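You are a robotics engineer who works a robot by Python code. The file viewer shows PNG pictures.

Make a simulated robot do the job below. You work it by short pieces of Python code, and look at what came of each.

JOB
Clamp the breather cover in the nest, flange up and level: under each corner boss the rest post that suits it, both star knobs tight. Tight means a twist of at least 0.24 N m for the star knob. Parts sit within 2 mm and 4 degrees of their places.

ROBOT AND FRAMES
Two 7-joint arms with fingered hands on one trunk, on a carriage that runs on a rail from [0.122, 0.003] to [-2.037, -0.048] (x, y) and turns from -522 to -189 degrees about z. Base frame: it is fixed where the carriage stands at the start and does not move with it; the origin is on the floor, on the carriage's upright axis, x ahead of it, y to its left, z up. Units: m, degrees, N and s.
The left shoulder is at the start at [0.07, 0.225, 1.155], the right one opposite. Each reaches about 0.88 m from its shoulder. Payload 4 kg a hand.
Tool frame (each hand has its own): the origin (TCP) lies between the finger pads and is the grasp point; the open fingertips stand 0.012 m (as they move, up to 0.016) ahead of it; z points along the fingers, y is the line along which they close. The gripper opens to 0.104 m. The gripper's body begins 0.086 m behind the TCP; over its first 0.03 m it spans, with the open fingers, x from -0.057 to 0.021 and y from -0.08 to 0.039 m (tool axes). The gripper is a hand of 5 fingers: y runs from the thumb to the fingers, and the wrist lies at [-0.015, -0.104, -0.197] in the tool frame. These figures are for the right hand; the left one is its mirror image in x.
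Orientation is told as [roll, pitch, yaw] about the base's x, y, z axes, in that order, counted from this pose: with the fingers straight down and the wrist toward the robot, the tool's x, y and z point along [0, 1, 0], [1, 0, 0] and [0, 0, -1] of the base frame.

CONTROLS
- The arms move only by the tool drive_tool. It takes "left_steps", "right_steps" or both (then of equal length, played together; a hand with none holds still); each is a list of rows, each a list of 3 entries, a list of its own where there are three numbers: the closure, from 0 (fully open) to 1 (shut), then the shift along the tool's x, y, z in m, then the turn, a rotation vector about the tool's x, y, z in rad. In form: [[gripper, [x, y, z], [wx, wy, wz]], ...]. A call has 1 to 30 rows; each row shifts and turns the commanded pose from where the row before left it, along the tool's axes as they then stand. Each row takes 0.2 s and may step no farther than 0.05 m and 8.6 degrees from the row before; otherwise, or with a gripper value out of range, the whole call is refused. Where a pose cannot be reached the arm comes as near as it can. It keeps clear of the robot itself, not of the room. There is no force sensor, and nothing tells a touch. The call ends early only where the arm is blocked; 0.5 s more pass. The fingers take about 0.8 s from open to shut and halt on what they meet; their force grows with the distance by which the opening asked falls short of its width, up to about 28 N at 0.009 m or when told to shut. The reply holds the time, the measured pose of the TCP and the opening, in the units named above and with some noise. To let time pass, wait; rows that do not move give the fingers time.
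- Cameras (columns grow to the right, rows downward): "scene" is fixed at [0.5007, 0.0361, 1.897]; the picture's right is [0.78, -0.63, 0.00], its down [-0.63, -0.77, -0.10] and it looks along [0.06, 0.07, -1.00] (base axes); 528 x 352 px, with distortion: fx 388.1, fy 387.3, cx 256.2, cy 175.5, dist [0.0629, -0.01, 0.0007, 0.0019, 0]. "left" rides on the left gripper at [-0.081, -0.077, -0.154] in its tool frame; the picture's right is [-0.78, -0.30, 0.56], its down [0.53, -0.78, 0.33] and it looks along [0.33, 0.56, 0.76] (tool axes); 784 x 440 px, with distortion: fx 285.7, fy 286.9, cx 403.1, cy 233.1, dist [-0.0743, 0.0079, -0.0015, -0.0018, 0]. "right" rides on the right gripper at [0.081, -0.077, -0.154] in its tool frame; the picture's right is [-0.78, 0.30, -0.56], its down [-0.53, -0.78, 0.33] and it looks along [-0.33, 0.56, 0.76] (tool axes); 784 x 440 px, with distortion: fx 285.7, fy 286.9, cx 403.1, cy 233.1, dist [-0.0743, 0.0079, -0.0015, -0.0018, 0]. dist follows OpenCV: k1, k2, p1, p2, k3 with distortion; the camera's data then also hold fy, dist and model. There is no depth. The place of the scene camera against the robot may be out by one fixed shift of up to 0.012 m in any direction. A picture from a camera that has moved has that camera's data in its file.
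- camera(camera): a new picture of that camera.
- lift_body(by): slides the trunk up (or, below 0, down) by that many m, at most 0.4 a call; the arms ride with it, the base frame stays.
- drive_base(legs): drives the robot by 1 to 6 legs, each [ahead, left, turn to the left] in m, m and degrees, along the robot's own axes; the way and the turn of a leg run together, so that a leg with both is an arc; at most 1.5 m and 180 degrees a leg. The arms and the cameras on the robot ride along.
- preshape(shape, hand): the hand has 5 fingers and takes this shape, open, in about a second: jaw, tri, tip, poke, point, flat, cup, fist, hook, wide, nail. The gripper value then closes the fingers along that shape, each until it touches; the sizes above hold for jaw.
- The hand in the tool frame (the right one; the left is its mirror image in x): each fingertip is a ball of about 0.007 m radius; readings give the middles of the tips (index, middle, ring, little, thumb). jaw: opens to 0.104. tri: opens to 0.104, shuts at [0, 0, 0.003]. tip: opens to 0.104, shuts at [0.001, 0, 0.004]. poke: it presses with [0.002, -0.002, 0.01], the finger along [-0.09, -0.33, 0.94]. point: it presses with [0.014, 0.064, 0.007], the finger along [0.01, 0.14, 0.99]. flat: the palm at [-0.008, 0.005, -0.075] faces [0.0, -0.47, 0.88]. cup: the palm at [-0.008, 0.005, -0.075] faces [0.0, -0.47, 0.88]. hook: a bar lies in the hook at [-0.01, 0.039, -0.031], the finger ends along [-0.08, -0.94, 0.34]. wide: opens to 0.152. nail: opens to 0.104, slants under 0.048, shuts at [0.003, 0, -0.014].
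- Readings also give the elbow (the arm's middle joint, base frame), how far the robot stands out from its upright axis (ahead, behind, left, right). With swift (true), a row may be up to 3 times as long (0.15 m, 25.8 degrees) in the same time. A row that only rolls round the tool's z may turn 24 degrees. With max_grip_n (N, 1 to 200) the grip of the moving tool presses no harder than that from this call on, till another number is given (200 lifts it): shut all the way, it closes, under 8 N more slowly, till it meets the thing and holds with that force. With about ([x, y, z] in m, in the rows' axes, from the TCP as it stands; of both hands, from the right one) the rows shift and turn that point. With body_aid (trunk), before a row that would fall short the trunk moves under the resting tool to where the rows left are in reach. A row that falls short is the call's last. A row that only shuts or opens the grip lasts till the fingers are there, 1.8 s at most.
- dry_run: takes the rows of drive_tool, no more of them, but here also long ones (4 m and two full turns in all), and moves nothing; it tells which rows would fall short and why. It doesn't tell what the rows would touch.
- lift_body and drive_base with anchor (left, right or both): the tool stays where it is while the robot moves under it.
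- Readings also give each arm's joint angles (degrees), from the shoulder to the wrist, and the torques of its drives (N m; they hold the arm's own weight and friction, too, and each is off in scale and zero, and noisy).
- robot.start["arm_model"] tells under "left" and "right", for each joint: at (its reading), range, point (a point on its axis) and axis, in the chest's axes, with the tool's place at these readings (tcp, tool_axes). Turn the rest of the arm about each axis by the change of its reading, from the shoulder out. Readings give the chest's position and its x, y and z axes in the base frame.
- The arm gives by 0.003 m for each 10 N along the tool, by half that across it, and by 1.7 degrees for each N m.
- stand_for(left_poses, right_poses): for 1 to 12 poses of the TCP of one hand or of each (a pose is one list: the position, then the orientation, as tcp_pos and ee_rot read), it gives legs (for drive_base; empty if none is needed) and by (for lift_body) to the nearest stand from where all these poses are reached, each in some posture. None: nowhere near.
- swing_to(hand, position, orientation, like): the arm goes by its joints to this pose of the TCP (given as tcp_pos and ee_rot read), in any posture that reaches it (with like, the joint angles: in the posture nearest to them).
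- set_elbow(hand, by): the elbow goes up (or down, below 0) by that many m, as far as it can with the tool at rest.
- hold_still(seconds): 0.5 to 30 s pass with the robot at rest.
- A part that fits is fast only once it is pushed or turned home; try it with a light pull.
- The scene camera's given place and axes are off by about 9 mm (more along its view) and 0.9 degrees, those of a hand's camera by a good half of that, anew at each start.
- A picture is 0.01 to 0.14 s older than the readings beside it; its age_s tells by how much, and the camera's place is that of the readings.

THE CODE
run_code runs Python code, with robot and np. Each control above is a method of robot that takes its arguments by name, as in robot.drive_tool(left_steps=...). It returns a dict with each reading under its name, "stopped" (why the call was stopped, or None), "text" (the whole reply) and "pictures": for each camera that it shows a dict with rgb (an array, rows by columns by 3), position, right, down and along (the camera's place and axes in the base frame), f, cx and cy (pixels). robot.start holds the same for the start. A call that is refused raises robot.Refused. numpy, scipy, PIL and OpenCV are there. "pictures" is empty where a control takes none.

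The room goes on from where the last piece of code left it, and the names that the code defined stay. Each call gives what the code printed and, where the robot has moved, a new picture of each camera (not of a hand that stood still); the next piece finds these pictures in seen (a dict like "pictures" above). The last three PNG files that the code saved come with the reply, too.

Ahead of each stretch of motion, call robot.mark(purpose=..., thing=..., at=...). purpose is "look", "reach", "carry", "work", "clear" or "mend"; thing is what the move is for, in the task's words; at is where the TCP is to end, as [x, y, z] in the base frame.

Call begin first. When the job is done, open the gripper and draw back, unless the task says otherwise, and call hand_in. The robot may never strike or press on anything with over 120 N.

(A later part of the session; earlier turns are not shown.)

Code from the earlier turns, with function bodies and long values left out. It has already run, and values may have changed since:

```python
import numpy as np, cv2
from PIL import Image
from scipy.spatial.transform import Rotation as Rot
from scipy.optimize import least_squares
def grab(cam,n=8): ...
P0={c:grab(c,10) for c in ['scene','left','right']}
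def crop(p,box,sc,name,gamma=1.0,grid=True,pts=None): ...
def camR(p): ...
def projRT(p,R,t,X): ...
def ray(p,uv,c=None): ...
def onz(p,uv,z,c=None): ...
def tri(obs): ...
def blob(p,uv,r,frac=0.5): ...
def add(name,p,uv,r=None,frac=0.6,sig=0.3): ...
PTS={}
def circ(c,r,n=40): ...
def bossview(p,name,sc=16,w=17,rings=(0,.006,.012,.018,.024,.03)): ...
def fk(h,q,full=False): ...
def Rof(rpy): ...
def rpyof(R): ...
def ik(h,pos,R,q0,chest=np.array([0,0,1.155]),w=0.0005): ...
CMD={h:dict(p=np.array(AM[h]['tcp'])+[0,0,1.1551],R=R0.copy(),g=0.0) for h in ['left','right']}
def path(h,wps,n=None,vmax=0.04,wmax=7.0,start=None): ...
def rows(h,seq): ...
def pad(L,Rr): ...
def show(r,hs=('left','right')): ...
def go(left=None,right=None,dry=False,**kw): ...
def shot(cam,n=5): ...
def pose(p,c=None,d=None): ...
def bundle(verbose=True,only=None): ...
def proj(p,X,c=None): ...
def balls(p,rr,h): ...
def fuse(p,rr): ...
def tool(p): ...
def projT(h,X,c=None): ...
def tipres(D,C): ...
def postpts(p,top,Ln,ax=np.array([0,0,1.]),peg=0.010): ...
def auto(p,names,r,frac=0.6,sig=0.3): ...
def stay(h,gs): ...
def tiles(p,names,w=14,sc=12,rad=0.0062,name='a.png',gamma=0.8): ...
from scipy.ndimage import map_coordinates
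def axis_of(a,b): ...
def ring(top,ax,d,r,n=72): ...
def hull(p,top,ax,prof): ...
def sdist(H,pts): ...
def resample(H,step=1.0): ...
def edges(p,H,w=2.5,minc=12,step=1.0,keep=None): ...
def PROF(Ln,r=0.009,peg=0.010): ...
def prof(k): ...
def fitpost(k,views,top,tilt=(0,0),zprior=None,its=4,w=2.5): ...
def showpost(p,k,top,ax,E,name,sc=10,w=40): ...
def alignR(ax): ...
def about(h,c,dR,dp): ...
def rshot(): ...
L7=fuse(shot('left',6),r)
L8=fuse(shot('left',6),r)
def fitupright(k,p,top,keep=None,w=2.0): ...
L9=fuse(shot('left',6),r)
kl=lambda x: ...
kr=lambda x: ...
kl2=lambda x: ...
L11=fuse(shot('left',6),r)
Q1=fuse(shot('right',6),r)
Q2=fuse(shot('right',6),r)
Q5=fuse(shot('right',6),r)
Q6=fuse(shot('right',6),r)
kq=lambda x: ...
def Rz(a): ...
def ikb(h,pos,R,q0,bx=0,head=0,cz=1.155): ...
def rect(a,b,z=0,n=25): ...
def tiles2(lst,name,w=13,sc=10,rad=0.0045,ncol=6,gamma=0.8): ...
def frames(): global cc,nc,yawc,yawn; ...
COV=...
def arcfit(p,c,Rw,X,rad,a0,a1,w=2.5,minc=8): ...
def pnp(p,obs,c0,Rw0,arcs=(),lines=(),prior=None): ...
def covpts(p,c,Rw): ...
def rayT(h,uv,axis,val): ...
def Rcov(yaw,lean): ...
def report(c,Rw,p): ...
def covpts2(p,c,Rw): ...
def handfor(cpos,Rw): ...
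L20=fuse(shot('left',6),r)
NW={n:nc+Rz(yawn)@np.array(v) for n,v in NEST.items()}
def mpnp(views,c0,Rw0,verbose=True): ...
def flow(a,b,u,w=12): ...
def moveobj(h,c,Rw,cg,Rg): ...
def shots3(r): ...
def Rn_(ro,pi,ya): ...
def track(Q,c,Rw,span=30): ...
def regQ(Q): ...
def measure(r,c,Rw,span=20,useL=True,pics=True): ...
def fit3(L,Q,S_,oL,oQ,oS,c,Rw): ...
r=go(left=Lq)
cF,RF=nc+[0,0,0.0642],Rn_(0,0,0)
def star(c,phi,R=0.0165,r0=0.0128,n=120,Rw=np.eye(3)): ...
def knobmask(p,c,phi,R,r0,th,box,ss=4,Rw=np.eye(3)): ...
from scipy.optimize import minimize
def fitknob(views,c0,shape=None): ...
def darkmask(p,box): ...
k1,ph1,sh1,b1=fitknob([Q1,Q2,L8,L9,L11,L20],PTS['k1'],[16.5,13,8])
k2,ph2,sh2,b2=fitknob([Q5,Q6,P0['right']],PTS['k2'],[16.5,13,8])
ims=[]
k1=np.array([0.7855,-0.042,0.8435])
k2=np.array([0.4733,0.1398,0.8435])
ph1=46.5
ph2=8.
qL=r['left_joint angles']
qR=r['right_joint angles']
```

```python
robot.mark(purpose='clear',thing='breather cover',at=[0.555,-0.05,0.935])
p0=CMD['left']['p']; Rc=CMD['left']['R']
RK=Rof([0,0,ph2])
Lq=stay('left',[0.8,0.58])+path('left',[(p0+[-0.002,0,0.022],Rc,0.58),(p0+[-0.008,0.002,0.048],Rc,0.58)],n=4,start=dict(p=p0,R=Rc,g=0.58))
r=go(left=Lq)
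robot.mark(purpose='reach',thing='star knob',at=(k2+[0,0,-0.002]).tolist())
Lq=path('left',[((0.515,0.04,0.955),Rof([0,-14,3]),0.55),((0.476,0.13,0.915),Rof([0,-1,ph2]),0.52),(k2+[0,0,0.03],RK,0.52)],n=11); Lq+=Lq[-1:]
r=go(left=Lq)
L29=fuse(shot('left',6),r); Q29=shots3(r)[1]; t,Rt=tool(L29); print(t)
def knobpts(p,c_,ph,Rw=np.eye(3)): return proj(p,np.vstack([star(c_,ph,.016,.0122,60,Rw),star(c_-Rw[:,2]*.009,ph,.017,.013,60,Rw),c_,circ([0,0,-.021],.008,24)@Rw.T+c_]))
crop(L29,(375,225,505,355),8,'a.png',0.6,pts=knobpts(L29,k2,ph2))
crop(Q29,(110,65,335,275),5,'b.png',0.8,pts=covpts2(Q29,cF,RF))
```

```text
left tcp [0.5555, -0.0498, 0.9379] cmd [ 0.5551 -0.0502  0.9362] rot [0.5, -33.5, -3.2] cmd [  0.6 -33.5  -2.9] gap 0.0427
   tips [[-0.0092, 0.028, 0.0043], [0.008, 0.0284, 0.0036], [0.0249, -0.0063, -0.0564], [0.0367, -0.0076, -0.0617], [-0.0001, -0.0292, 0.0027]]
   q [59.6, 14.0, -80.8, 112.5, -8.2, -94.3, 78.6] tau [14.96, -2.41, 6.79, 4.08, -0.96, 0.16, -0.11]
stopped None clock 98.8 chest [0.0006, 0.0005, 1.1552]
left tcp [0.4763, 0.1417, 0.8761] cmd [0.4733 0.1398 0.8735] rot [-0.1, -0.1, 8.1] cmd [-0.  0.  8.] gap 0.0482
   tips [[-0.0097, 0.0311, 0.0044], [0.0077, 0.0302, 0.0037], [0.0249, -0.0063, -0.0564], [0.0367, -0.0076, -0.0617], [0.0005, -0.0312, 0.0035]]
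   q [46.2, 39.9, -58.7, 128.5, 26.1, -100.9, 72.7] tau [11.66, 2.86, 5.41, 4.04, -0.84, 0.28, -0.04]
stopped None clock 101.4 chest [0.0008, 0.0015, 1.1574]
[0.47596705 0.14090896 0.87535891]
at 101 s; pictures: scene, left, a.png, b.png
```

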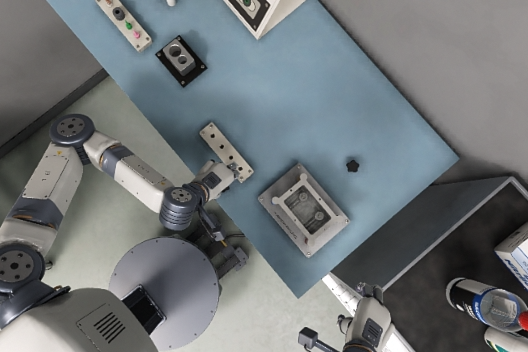

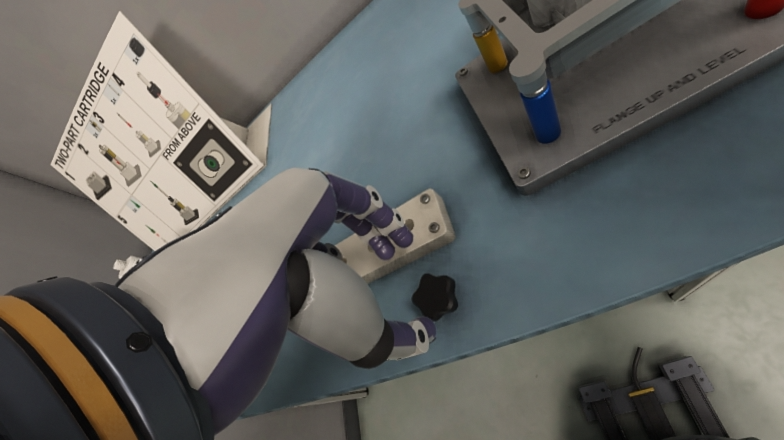

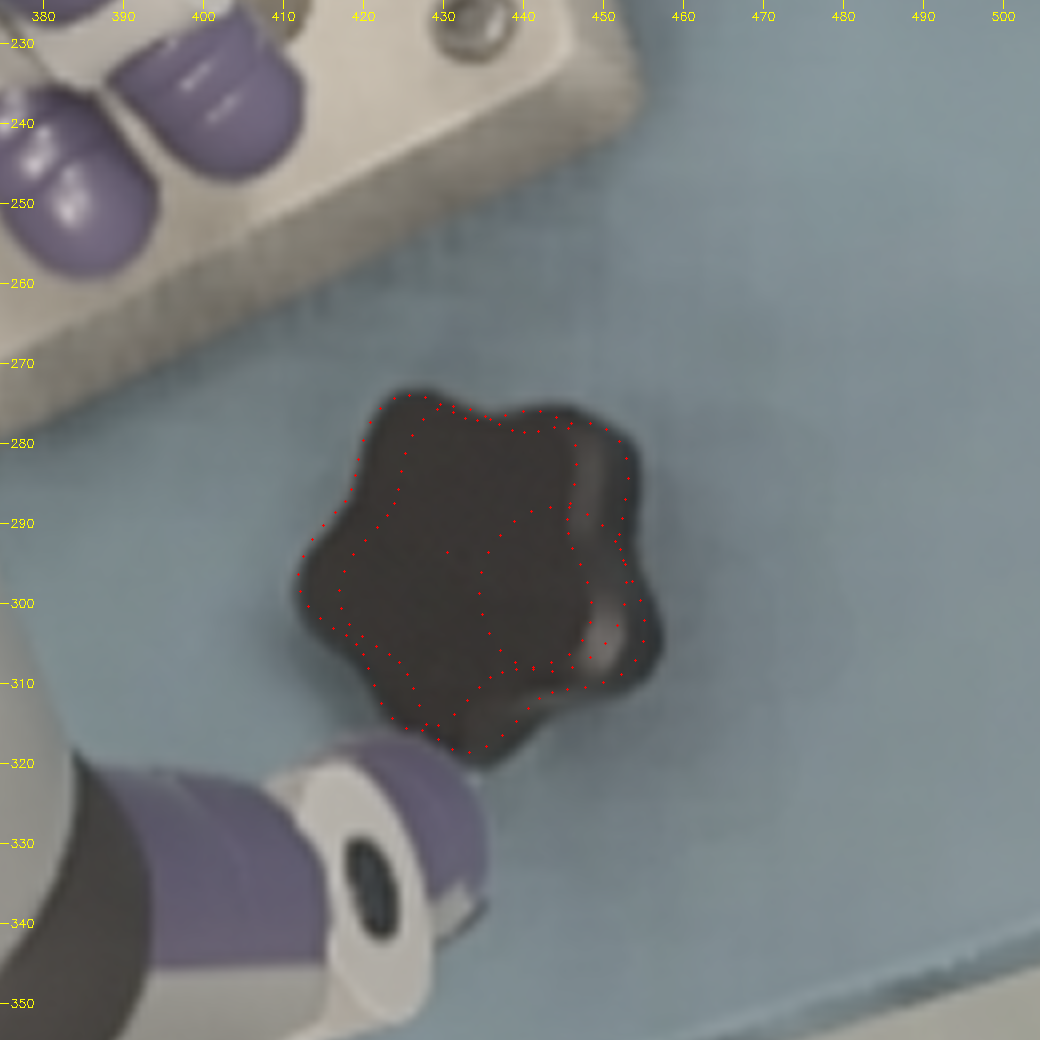

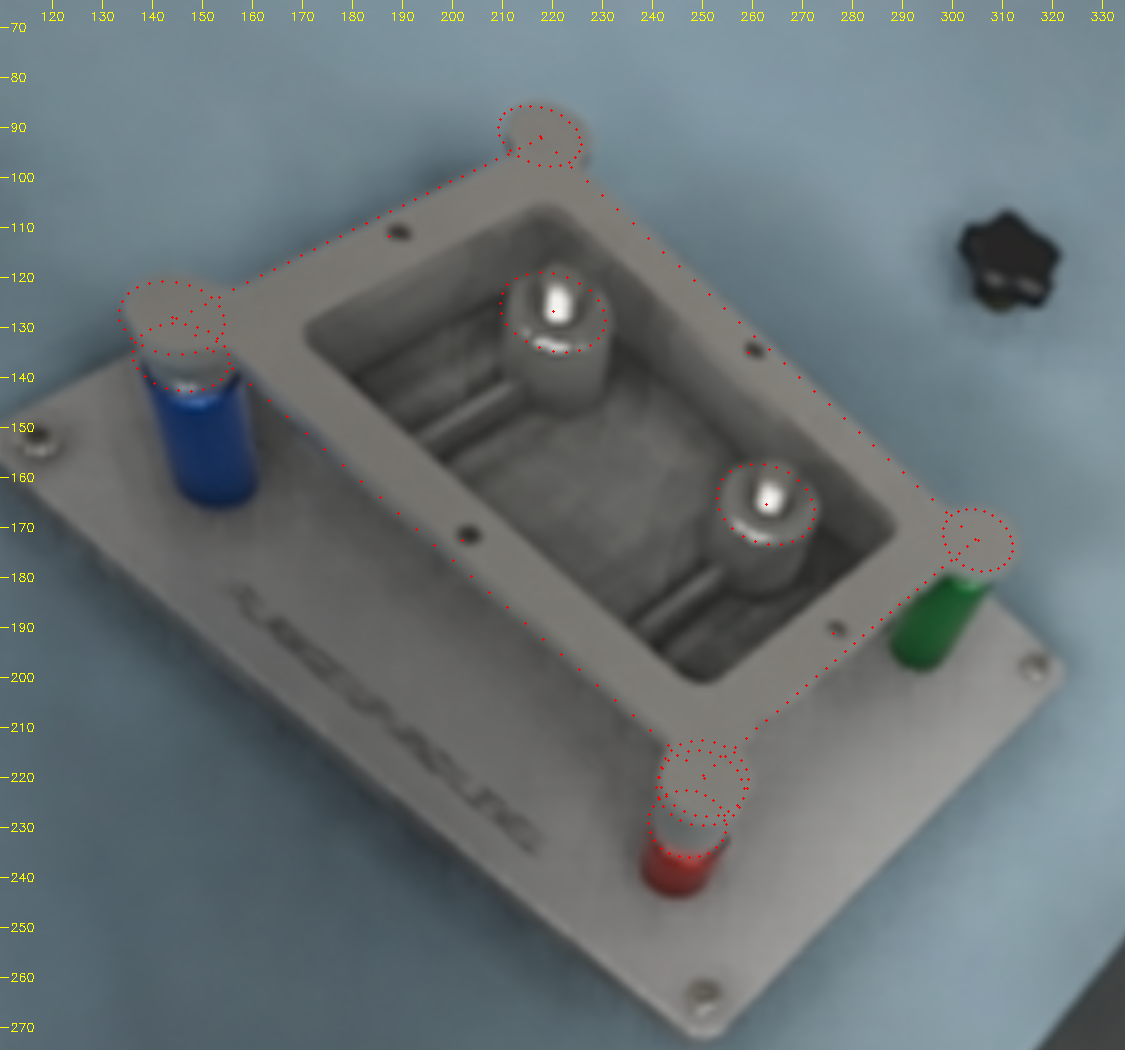

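```python
def fitk2d(p,c0,ph,keep=None,Rw=np.eye(3),w=2.0,free=(0,1,3)):
    """knob pose from its outline; unknowns x, y, z, lobe angle, tilt x, tilt y"""
    def sil(x):
        c_=c0+x[:3]; R_=Rot.from_rotvec([x[4],x[5],0]).as_matrix()@Rw; ss=6
        u=proj(p,c_)[0].astype(int); box=np.array([u[0]-45,u[1]-45,u[0]+45,u[1]+45]); m=np.zeros((90*ss,90*ss),np.uint8)
        for d,e in ((0,.0009),(.0008,.0002),(.002,0),(.0035,0),(.005,0),(.0065,0),(.008,0),(KT,.0006)):
            q=(proj(p,star(c_-R_[:,2]*d,ph+np.degrees(x[3]),KR-e,Kr-e,Rw=R_))-box[:2]+0.5)*ss-0.5
            cv2.fillPoly(m,[np.round(q*16).astype(np.int32)],255,cv2.LINE_8,4)
        sd=(cv2.distanceTransform(255-m,cv2.DIST_L2,5)-cv2.distanceTransform(m,cv2.DIST_L2,5))/ss
        return cv2.GaussianBlur(sd,(0,0),3),box,m,ss
    x=np.zeros(6); free=list(free)
    for it in range(3):
        sd,box,m,ss=sil(x); H=max(cv2.findContours(m,cv2.RETR_EXTERNAL,cv2.CHAIN_APPROX_NONE)[0],key=len)[::-1,0].astype(float)
        from scipy.ndimage import gaussian_filter1d
        H=(gaussian_filter1d(H,6,axis=0,mode='wrap')[::4]+0.5)/ss-0.5+box[:2]
        E=edges(p,H,w,6,keep=keep)
        def f(v):
            xx=x.copy(); xx[free]=v; sd,box,_,ss=sil(xx); q=(E-box[:2]+0.5)*ss-0.5
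            return map_coordinates(sd,[q[:,1],q[:,0]],order=1)
        st=np.array([3e-4,3e-4,3e-4,.02,.03,.03])[free]
        jac=lambda v: np.array([(f(v+np.eye(len(v))[i]*st[i])-f(v-np.eye(len(v))[i]*st[i]))/(2*st[i]) for i in range(len(v))]).T
        o=least_squares(f,x[free],jac=jac,x_scale=st,loss='soft_l1',f_scale=.4,max_nfev=8); x[free]=o.x
    print('knob',(c0+x[:3]).round(4),'phi',round(ph+np.degrees(x[3]),1),'tilt',np.degrees(x[4:]).round(1),'res',np.mean(o.fun).round(2),np.median(np.abs(o.fun)).round(2),len(E))
    return c0+x[:3],ph+np.degrees(x[3]),Rot.from_rotvec([x[4],x[5],0]).as_matrix()@Rw,E
KR,Kr,KT=0.0173,0.0134,0.0095
kk,ph,_,E=fitk2d(L29,k2,ph2,keep=lambda x: not(x[1]>312 and x[0]<434))
err=t-CMD['left']['p']
RK=Rof([0,0,ph]); tg=kk+[0,0,-0.002]-0.6*err; print(tg)
Lq=path('left',[(tg,RK,0.55)],n=5)
r=go(left=Lq)
L30=fuse(shot('left',6),r); t,Rt=tool(L30); print(t,(Rt.T@(kk-t)).round(4))
kk2,ph_,_,E=fitk2d(L30,kk,ph,keep=lambda x: x[0]>418 and x[1]<305); print((Rt.T@(kk2-t)).round(4))
crop(L30,(350,215,480,345),8,'a.png',0.6,pts=knobpts(L30,kk2,ph_))
```

```text
knob [0.4723 0.1387 0.8435] phi 10.5 tilt [0. 0.] res 0.74 0.77 131
[0.47069106 0.13801322 0.84038465]
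left tcp [0.4726, 0.1374, 0.8426] cmd [0.4707 0.138  0.8404] rot [0.1, 0.0, 10.3] cmd [ 0.   0.  10.5] gap 0.0469
   tips [[-0.0097, 0.0311, 0.0044], [0.0077, 0.0302, 0.0037], [0.0249, -0.0063, -0.0564], [0.0367, -0.0076, -0.0617], [-0.0003, -0.0308, 0.0033]]
   q [42.7, 38.9, -61.2, 126.6, 20.9, -99.3, 75.3] tau [11.63, 2.02, 5.41, 4.21, -0.76, 0.29, -0.02]
stopped None clock 102.7 chest [0.0008, 0.0015, 1.1574]
[0.47270912 0.13723817 0.84216062] [ 0.0015 -0.0002 -0.0013]
knob [0.4723 0.1375 0.8435] phi 10.8 tilt [0. 0.] res 0.11 0.32 54
[ 0.0003 -0.0004 -0.0013]
at 103 s; pictures: scene, left, a.png
```

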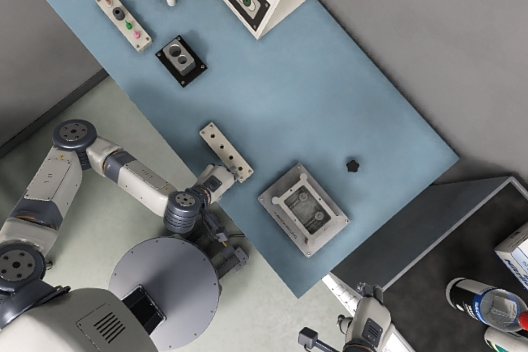

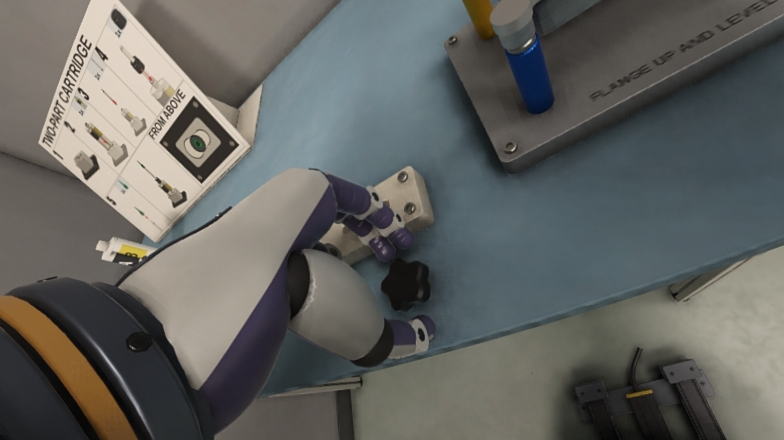

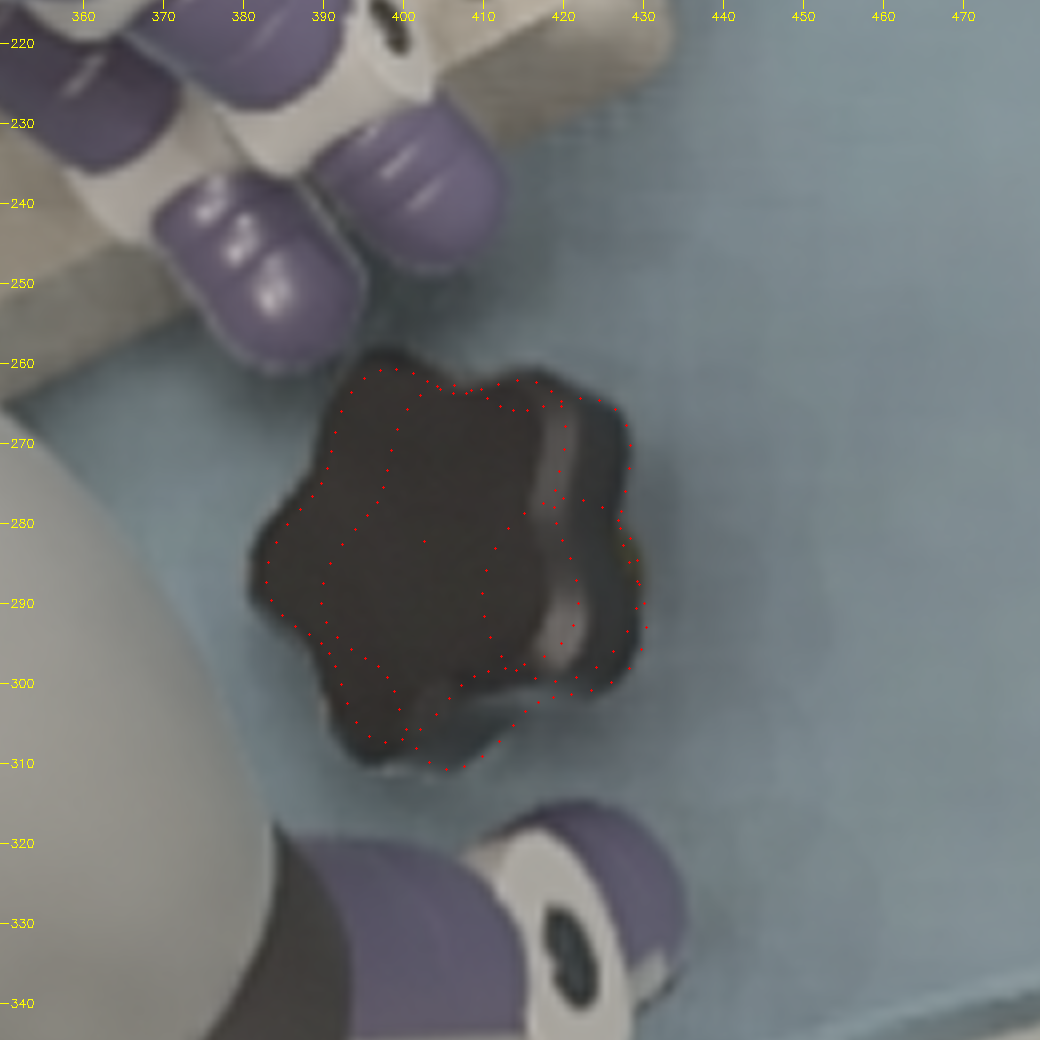

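```python
KR,Kr,KT=0.018,0.0141,0.009
kk,ph,_,E=fitk2d(L29,kk,ph,keep=lambda x: not(x[1]>312 and x[0]<434))
kk2,ph_,_,E=fitk2d(L30,kk,ph,keep=lambda x: not(x[0]<398 and x[1]<268)); print((Rt.T@(kk2-t)).round(4))
r=go(left=stay('left',[0.62,0.7,1.0]),max_grip_n=12)
L31=fuse(shot('left',6),r); t,Rt=tool(L31)
def knobpts(p,c_,ph,Rw=np.eye(3)): return proj(p,np.vstack([star(c_,ph,KR-.0009,Kr-.0009,60,Rw),star(c_-Rw[:,2]*.0085,ph,KR,Kr,60,Rw),c_,circ([0,0,-.021],.008,24)@Rw.T+c_]))
crop(L31,(350,215,480,345),8,'a.png',0.6,pts=knobpts(L31,kk2,ph_))
```

```text
knob [0.4721 0.1391 0.8435] phi 9.1 tilt [0. 0.] res 0.06 0.12 132
knob [0.4725 0.1382 0.8435] phi 8.9 tilt [0. 0.] res -0.02 0.31 146
[ 0.0009 -0.     -0.0013]
left tcp [0.4711, 0.1371, 0.8431] cmd [0.4707 0.138  0.8404] rot [0.1, 0.0, 10.3] cmd [ 0.   0.  10.5] gap 0.0276
   tips [[-0.009, 0.021, 0.0035], [0.009, 0.0206, 0.0039], [0.0256, -0.0068, -0.0601], [0.0362, -0.0066, -0.0657], [-0.0003, -0.0189, 0.0022]]
   q [42.7, 38.8, -61.3, 126.7, 20.8, -99.4, 75.4] tau [11.06, 1.97, 5.9, 4.47, -0.68, 0.25, -0.06]
stopped None clock 104.8 chest [0.0008, 0.0015, 1.1574]
at 105 s; pictures: scene, left, a.png
```

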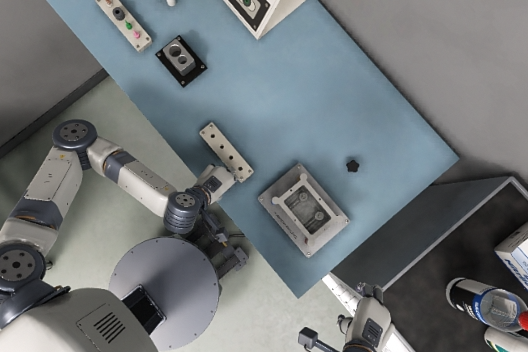

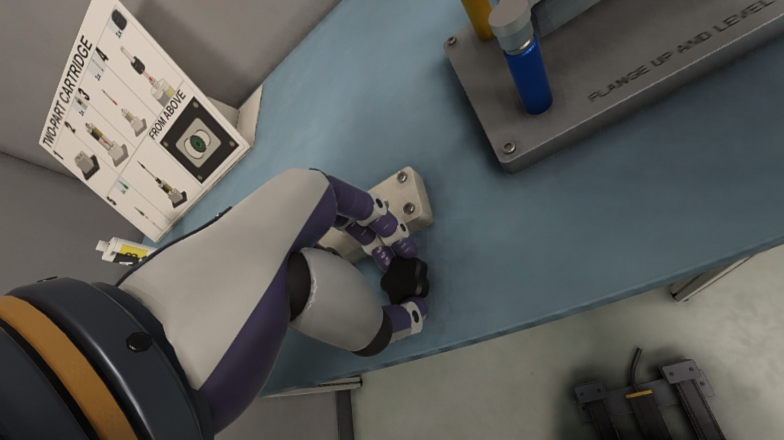

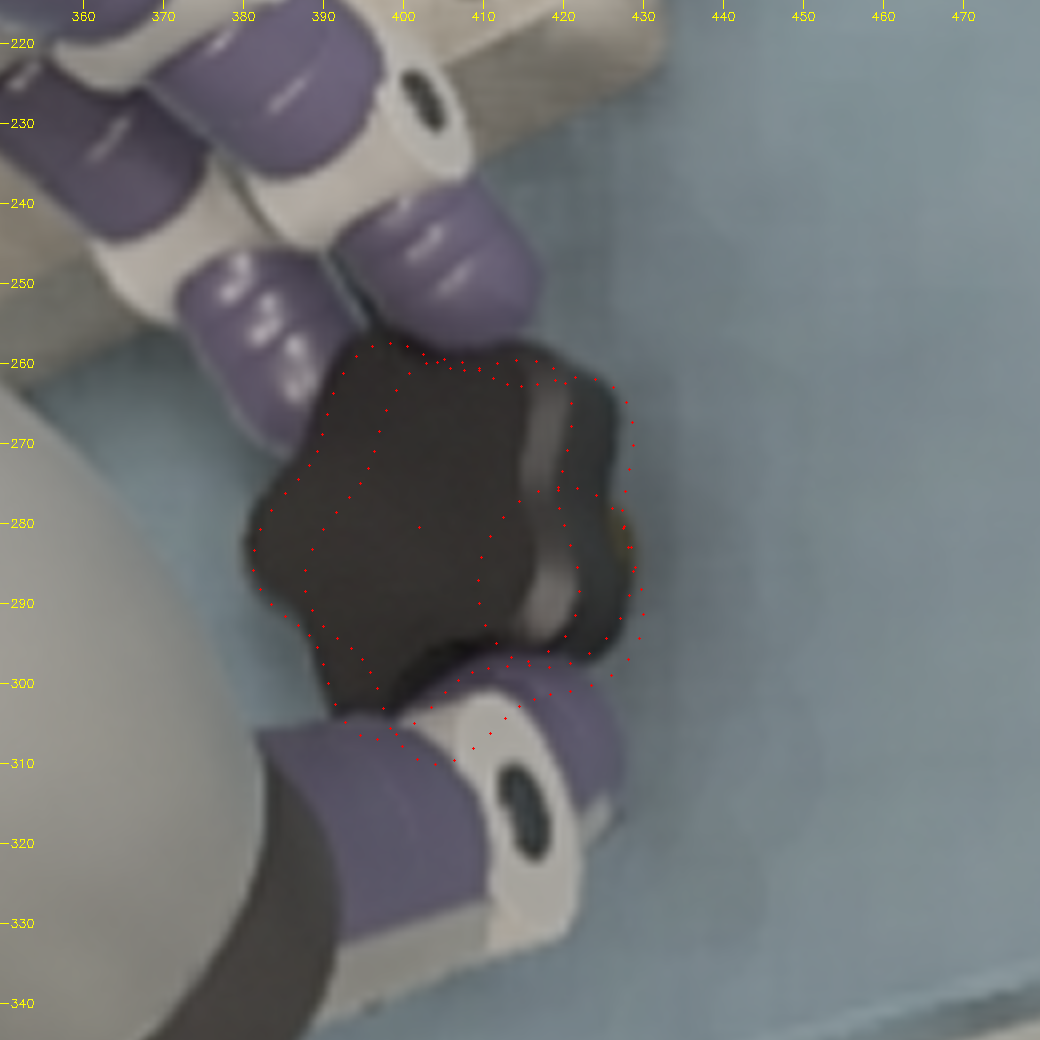

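```python
kk3,ph3,_,E=fitk2d(L31,kk2+[0.001,0,0],ph_,keep=lambda x: (x[0]>416 and x[1]<296) or (x[0]<391 and 273<x[1]<302))
kT=Rt.T@(kk3-t); phT=ph3-10.3; print(kT)
RS=Rof([0,0,32]); tg=NW['sL']+[0,0,0.021+0.007]-RS@kT
robot.mark(purpose='carry',thing='star knob',at=(tg-[0,0,0.015]).tolist())
p0=CMD['left']['p']
Lq=path('left',[(p0+[0.002,-0.002,0.04],None,1),((0.53,0.075,0.955),Rof([0,0,19]),1),(tg+[-0.008,0.008,0.018],Rof([0,0,31]),1),(tg,RS,1)],n=13); Lq+=Lq[-1:]
r=go(left=Lq)
L32,Q32,S32=shots3(r); t,Rt=tool(L32); print(t)
kk=t+Rt@kT
crop(L32,(330,190,530,380),6,'a.png',0.6,pts=np.vstack([knobpts(L32,kk,32+phT),covpts(L32,cF,RF),proj(L32,np.array([NW['sL'],NW['sR']]))]))
crop(Q32,(150,45,335,245),6,'b.png',0.7,pts=np.vstack([knobpts(Q32,kk,32+phT),proj(Q32,np.array([NW['sL'],NW['sR']]))]))
```

```text
knob [0.4738 0.1389 0.8435] phi 8.9 tilt [0. 0.] res 0.26 0.25 79
[ 0.00135264  0.00282596 -0.00042947]
left tcp [0.6181, -0.0203, 0.9426] cmd [ 0.6158 -0.0204  0.9413] rot [0.0, -0.3, 32.1] cmd [ 0.  0. 32.] gap 0.0271
   tips [[-0.0082, 0.0204, 0.004], [0.009, 0.0206, 0.0039], [0.0255, -0.0048, -0.0645], [0.0375, -0.0063, -0.0699], [-0.0003, -0.0189, 0.0022]]
   q [83.8, 5.0, -83.8, 78.8, 46.1, -102.6, 99.5] tau [19.33, -0.49, 6.55, 1.67, -0.84, -0.09, 0.03]
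stopped None clock 107.9 chest [0.0001, 0.0009, 1.1537]
[ 0.61790777 -0.01967248  0.94267483]
at 108 s; pictures: scene, left, a.png, b.png
```

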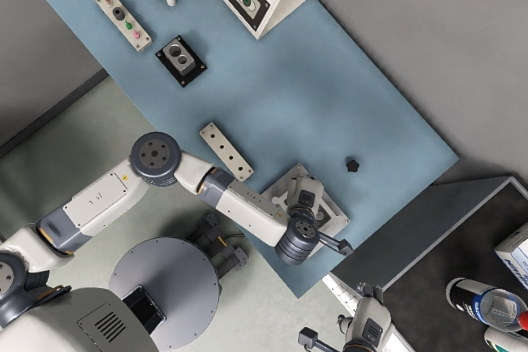

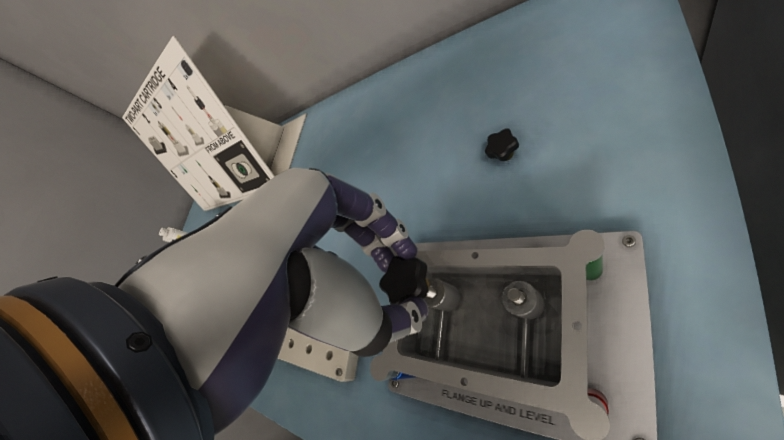

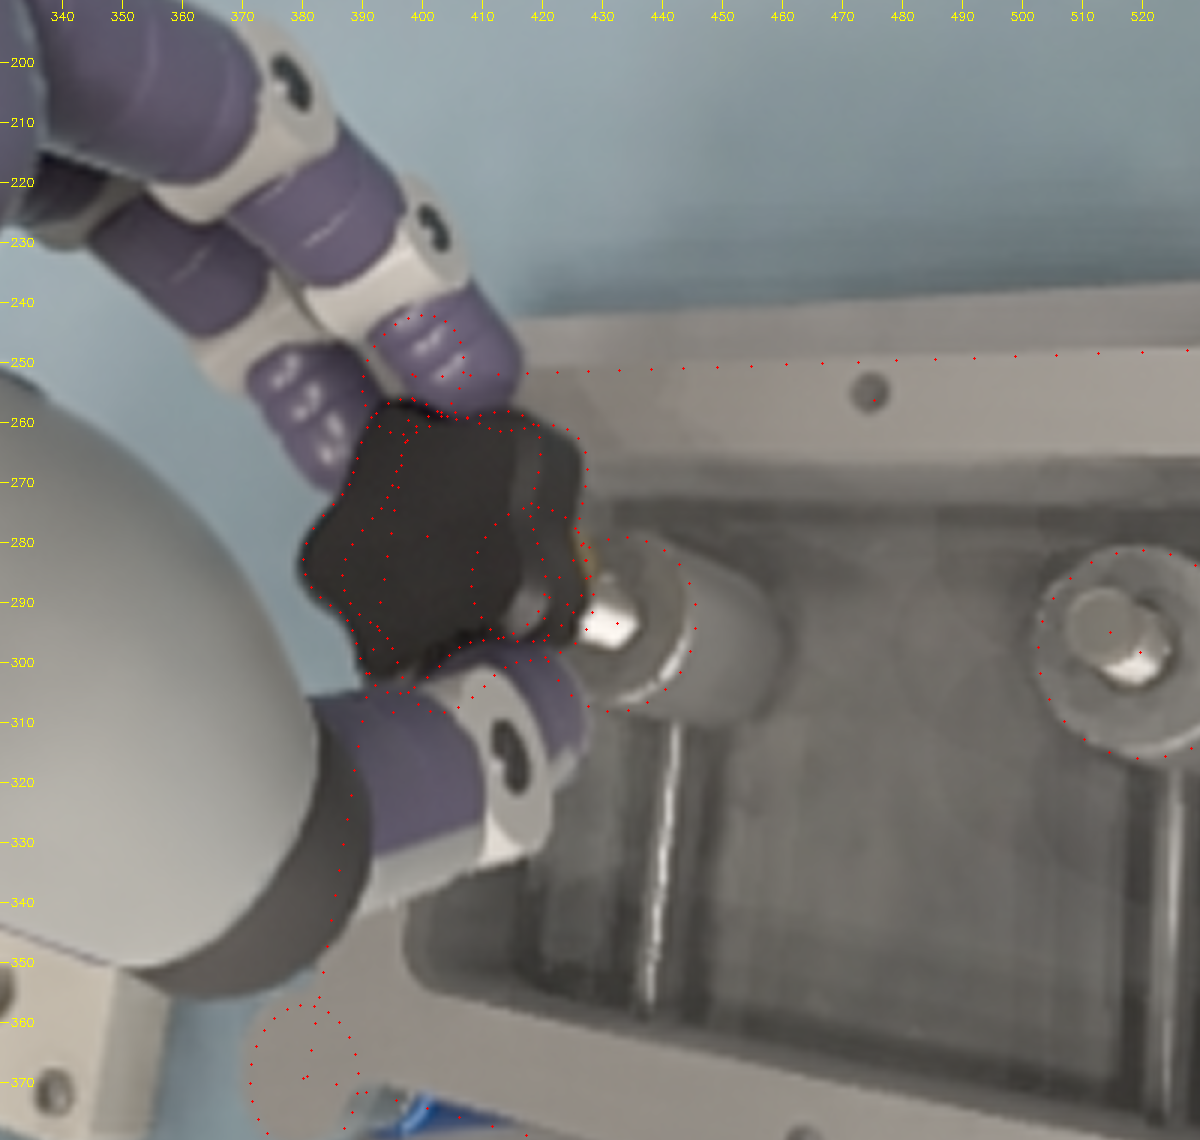

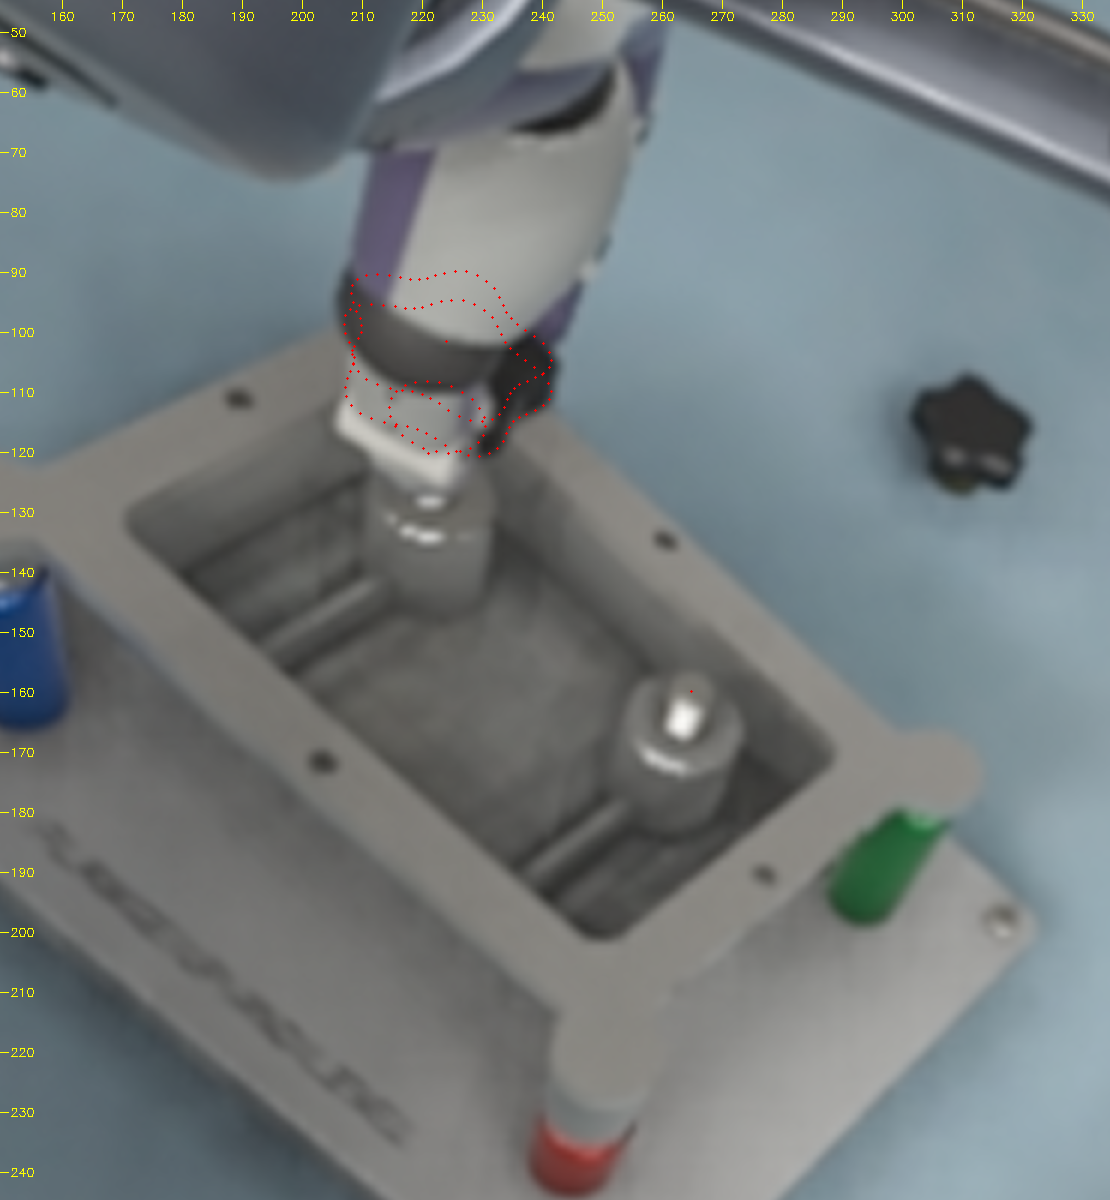

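```python
import inspect
t,Rt=tool(L32)
ck=t+Rt@kT
print(t,ck,rpyof(Rt))
P=np.vstack([knobpts(L32,ck,32+phT),covpts(L32,cF,RF),proj(L32,circ(NW['sL'],.003,12)),proj(L32,circ(NW['sR'],.003,12))])
a=crop(L32,(380,180,600,400),4.5,'a.png',0.7,pts=P)
a=crop(L32,(380,180,600,400),4.5,'b.png',0.7)
Image.fromarray(np.clip(Q32['rgb'],0,255).astype(np.uint8)).save('c.png')
```

```text
[ 0.61790777 -0.01967248  0.94267483] [ 0.61958446 -0.01702781  0.9431159 ] [ 0.04323395 -0.21459007 32.04026578]
at 108 s; pictures: a.png, b.png, c.png
```

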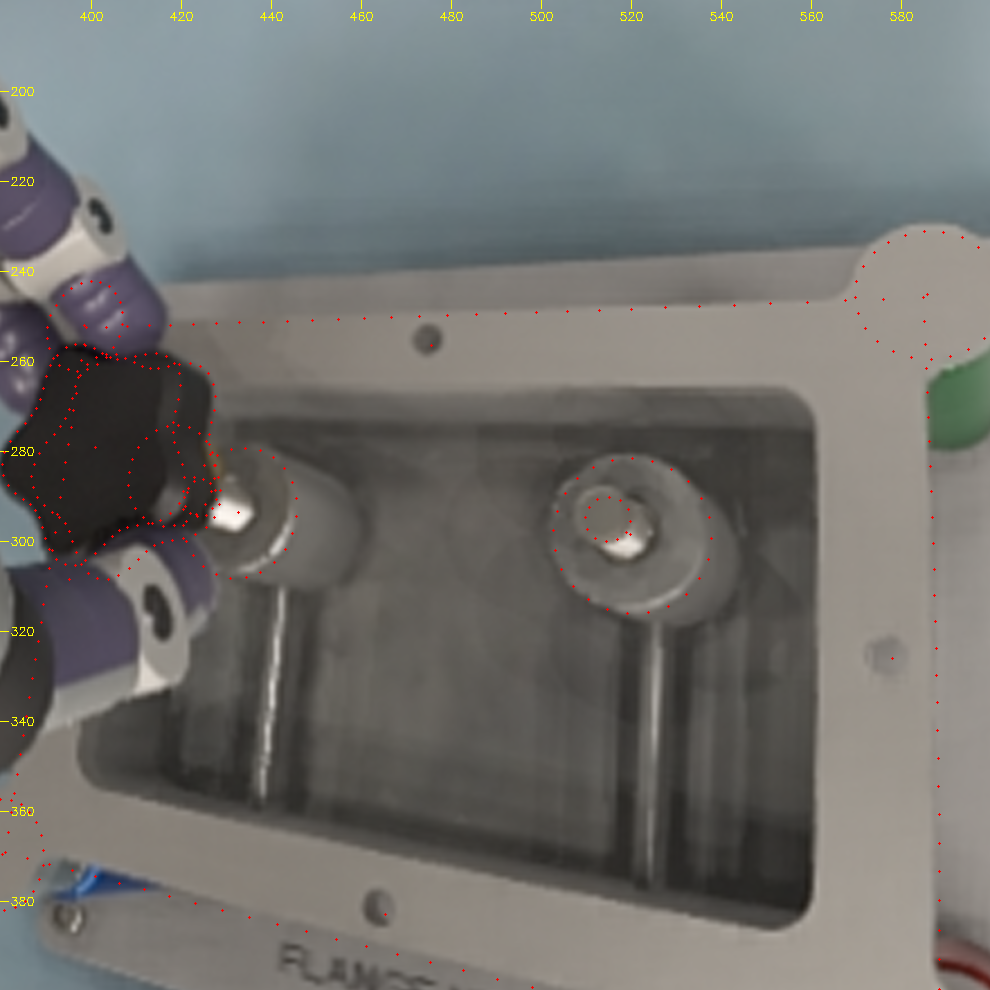

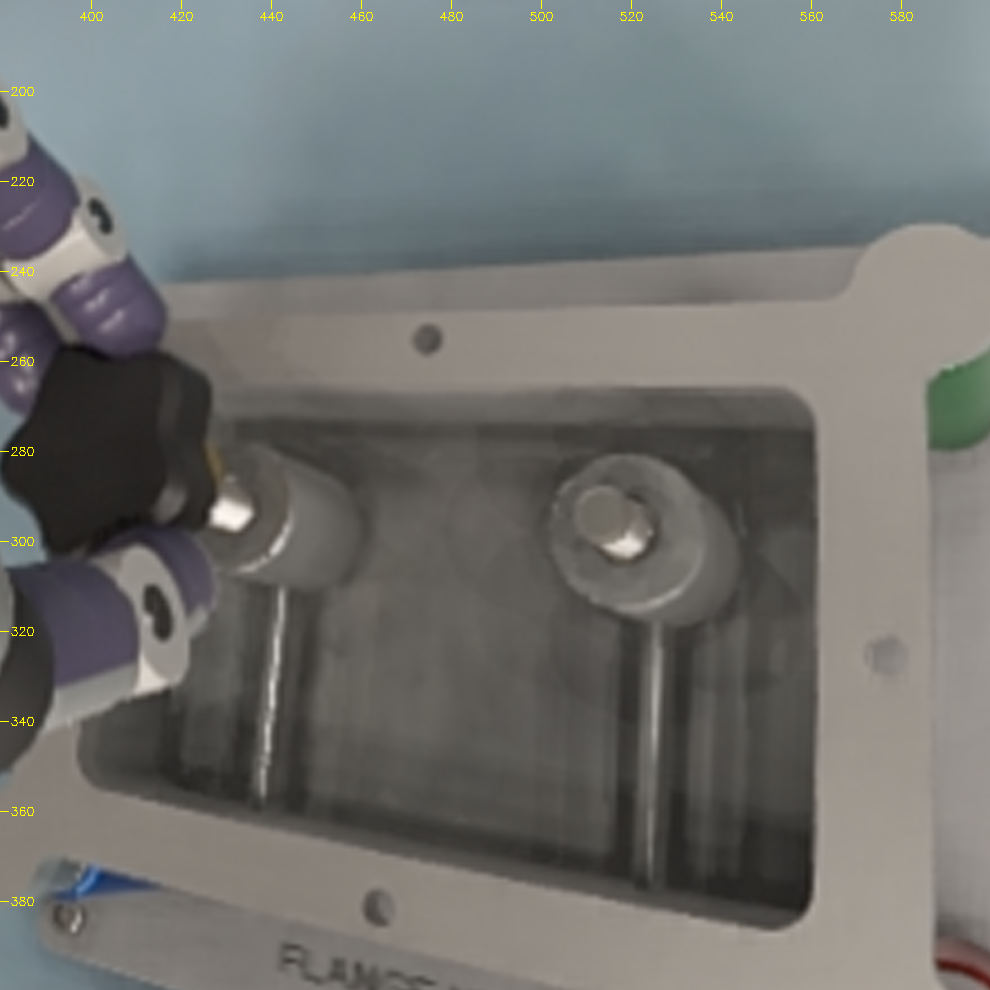

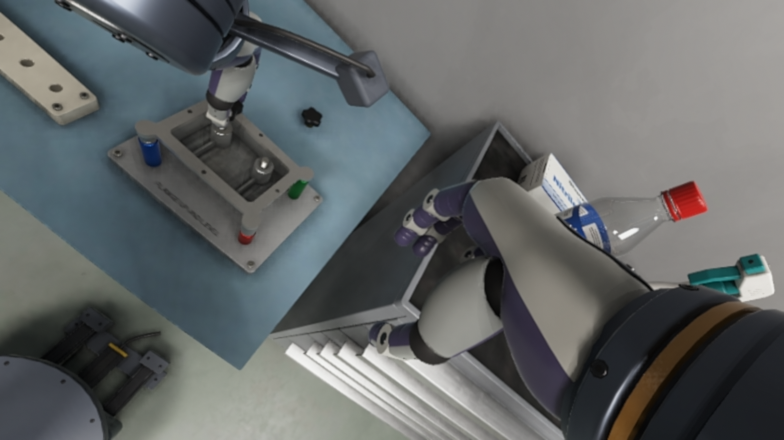

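```python
obs={'cA':(474.6,255.0),'cB':(576.6,325.4),'cC':(463.9,381.3),'boreB':(520.3,298.6)}
for n,u in obs.items(): print(n,(np.array(u)-proj(L32,cF+RF@np.array(COV[n]))[0]).round(2))
print('sR',np.array([513.4,293.8])-proj(L32,NW['sR'])[0])
def f(x):
    o=[(proj(L32,cF+x+RF@np.array(COV[n]))[0]-u) for n,u in obs.items()]+[proj(L32,NW['sR']+x)[0]-[513.4,293.8]]
    return np.r_[np.concatenate(o),x[2]/0.001*0.3]
o=least_squares(f,np.zeros(3),x_scale=1e-3); print(o.x*1000,o.fun.round(2))
sh=o.x
kk=fitk2d(L32,ck,32+phT)
print('knob - stud',(kk[0]-(NW['sL']+sh))*1000)
print('boreD',cF+RF@np.array(COV['boreD'])-NW['sL'],'boreB',cF+RF@np.array(COV['boreB'])-NW['sR'])
```

```text
cA [-0.72 -1.24]
cB [-1.18 -0.44]
cC [-1.25 -1.46]
boreB [0.71 0.27]
sR [-1.15911311 -1.14107028]
[0.41954741 0.44063049 0.18558178] [ 0.11  0.62  0.31 -0.43  0.59  0.63 -1.45 -1.03  0.39  0.35  0.06]
knob [ 0.6196 -0.0164  0.9431] phi 31.6 tilt [0. 0.] res 0.05 0.3 145
knob - stud [ 1.66347926  0.96371776 29.24450798]
boreD [-9.99706213e-05 -2.42381428e-06 -1.28000000e-02] boreB [-9.99706213e-05 -2.42381428e-06 -1.28000000e-02]
at 108 s; pictures: none, as the robot has not moved
```

```python
robot.mark(purpose='carry',thing='star knob',at=[0.6160,-0.0205,0.9315])
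p0=CMD['left']['p'].copy()
d=np.array([-0.0015,-0.0006,0])
r=go(left=path('left',[(p0+d+[0,0,-0.004],None,None),(p0+d+[0,0,-0.0115],None,None)],n=6))
L33,Q33,S33=shots3(r)
def chk(L,yaw=None,name='a.png'):
    t,Rt=tool(L); ck=t+Rt@kT; yw=rpyof(Rt)[2]
    print('tcp',t.round(4),'rpy',rpyof(Rt).round(2),'pred knob',ck.round(4))
    kk=fitk2d(L,ck,yw+phT)
    print('knob in tool',(Rt.T@(kk[0]-t)*1000).round(2),'vs',(kT*1000).round(2),'dphi',round(kk[1]-yw,1),' knob - stud',((kk[0]-NW['sL'])*1000).round(1))
    return ck,yw,kk
ck,yw,kk=chk(L33)
P=np.vstack([knobpts(L33,ck,yw+phT),covpts(L33,cF,RF),proj(L33,circ(NW['sL'],.003,12)),proj(L33,circ(NW['sR'],.003,12))])
crop(L33,(370,200,570,380),5,'a.png',0.7,pts=P);
crop(Q33,(180,80,300,200),8,'b.png',0.7);
```

```text
left tcp [0.615, -0.021, 0.9317] cmd [ 0.6143 -0.021   0.9298] rot [0.0, -0.3, 32.1] cmd [ 0.  0. 32.] gap 0.0265
   tips [[-0.0076, 0.0197, 0.0044], [0.009, 0.0206, 0.0039], [0.025, -0.0034, -0.0659], [0.0375, -0.0063, -0.0699], [0.0005, -0.0194, 0.0022]]
   q [82.6, 5.0, -84.3, 79.0, 45.1, -102.0, 100.1] tau [18.29, -1.97, 6.65, 1.43, -0.57, -0.09, -0.01]
stopped None clock 109.5 chest [0.0002, 0.001, 1.1537]
tcp [ 0.6158 -0.0207  0.9312] rpy [ 0.   -0.29 32.01] pred knob [ 0.6175 -0.0181  0.9316]
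knob [ 0.6173 -0.0171  0.9316] phi 30.3 tilt [0. 0.] res -0.01 0.28 149
knob in tool [ 2.23  3.2  -0.43] vs [ 1.35  2.83 -0.43] dphi -1.8  knob - stud [-0.2  0.7 18. ]
at 110 s; pictures: scene, left, a.png, b.png
```

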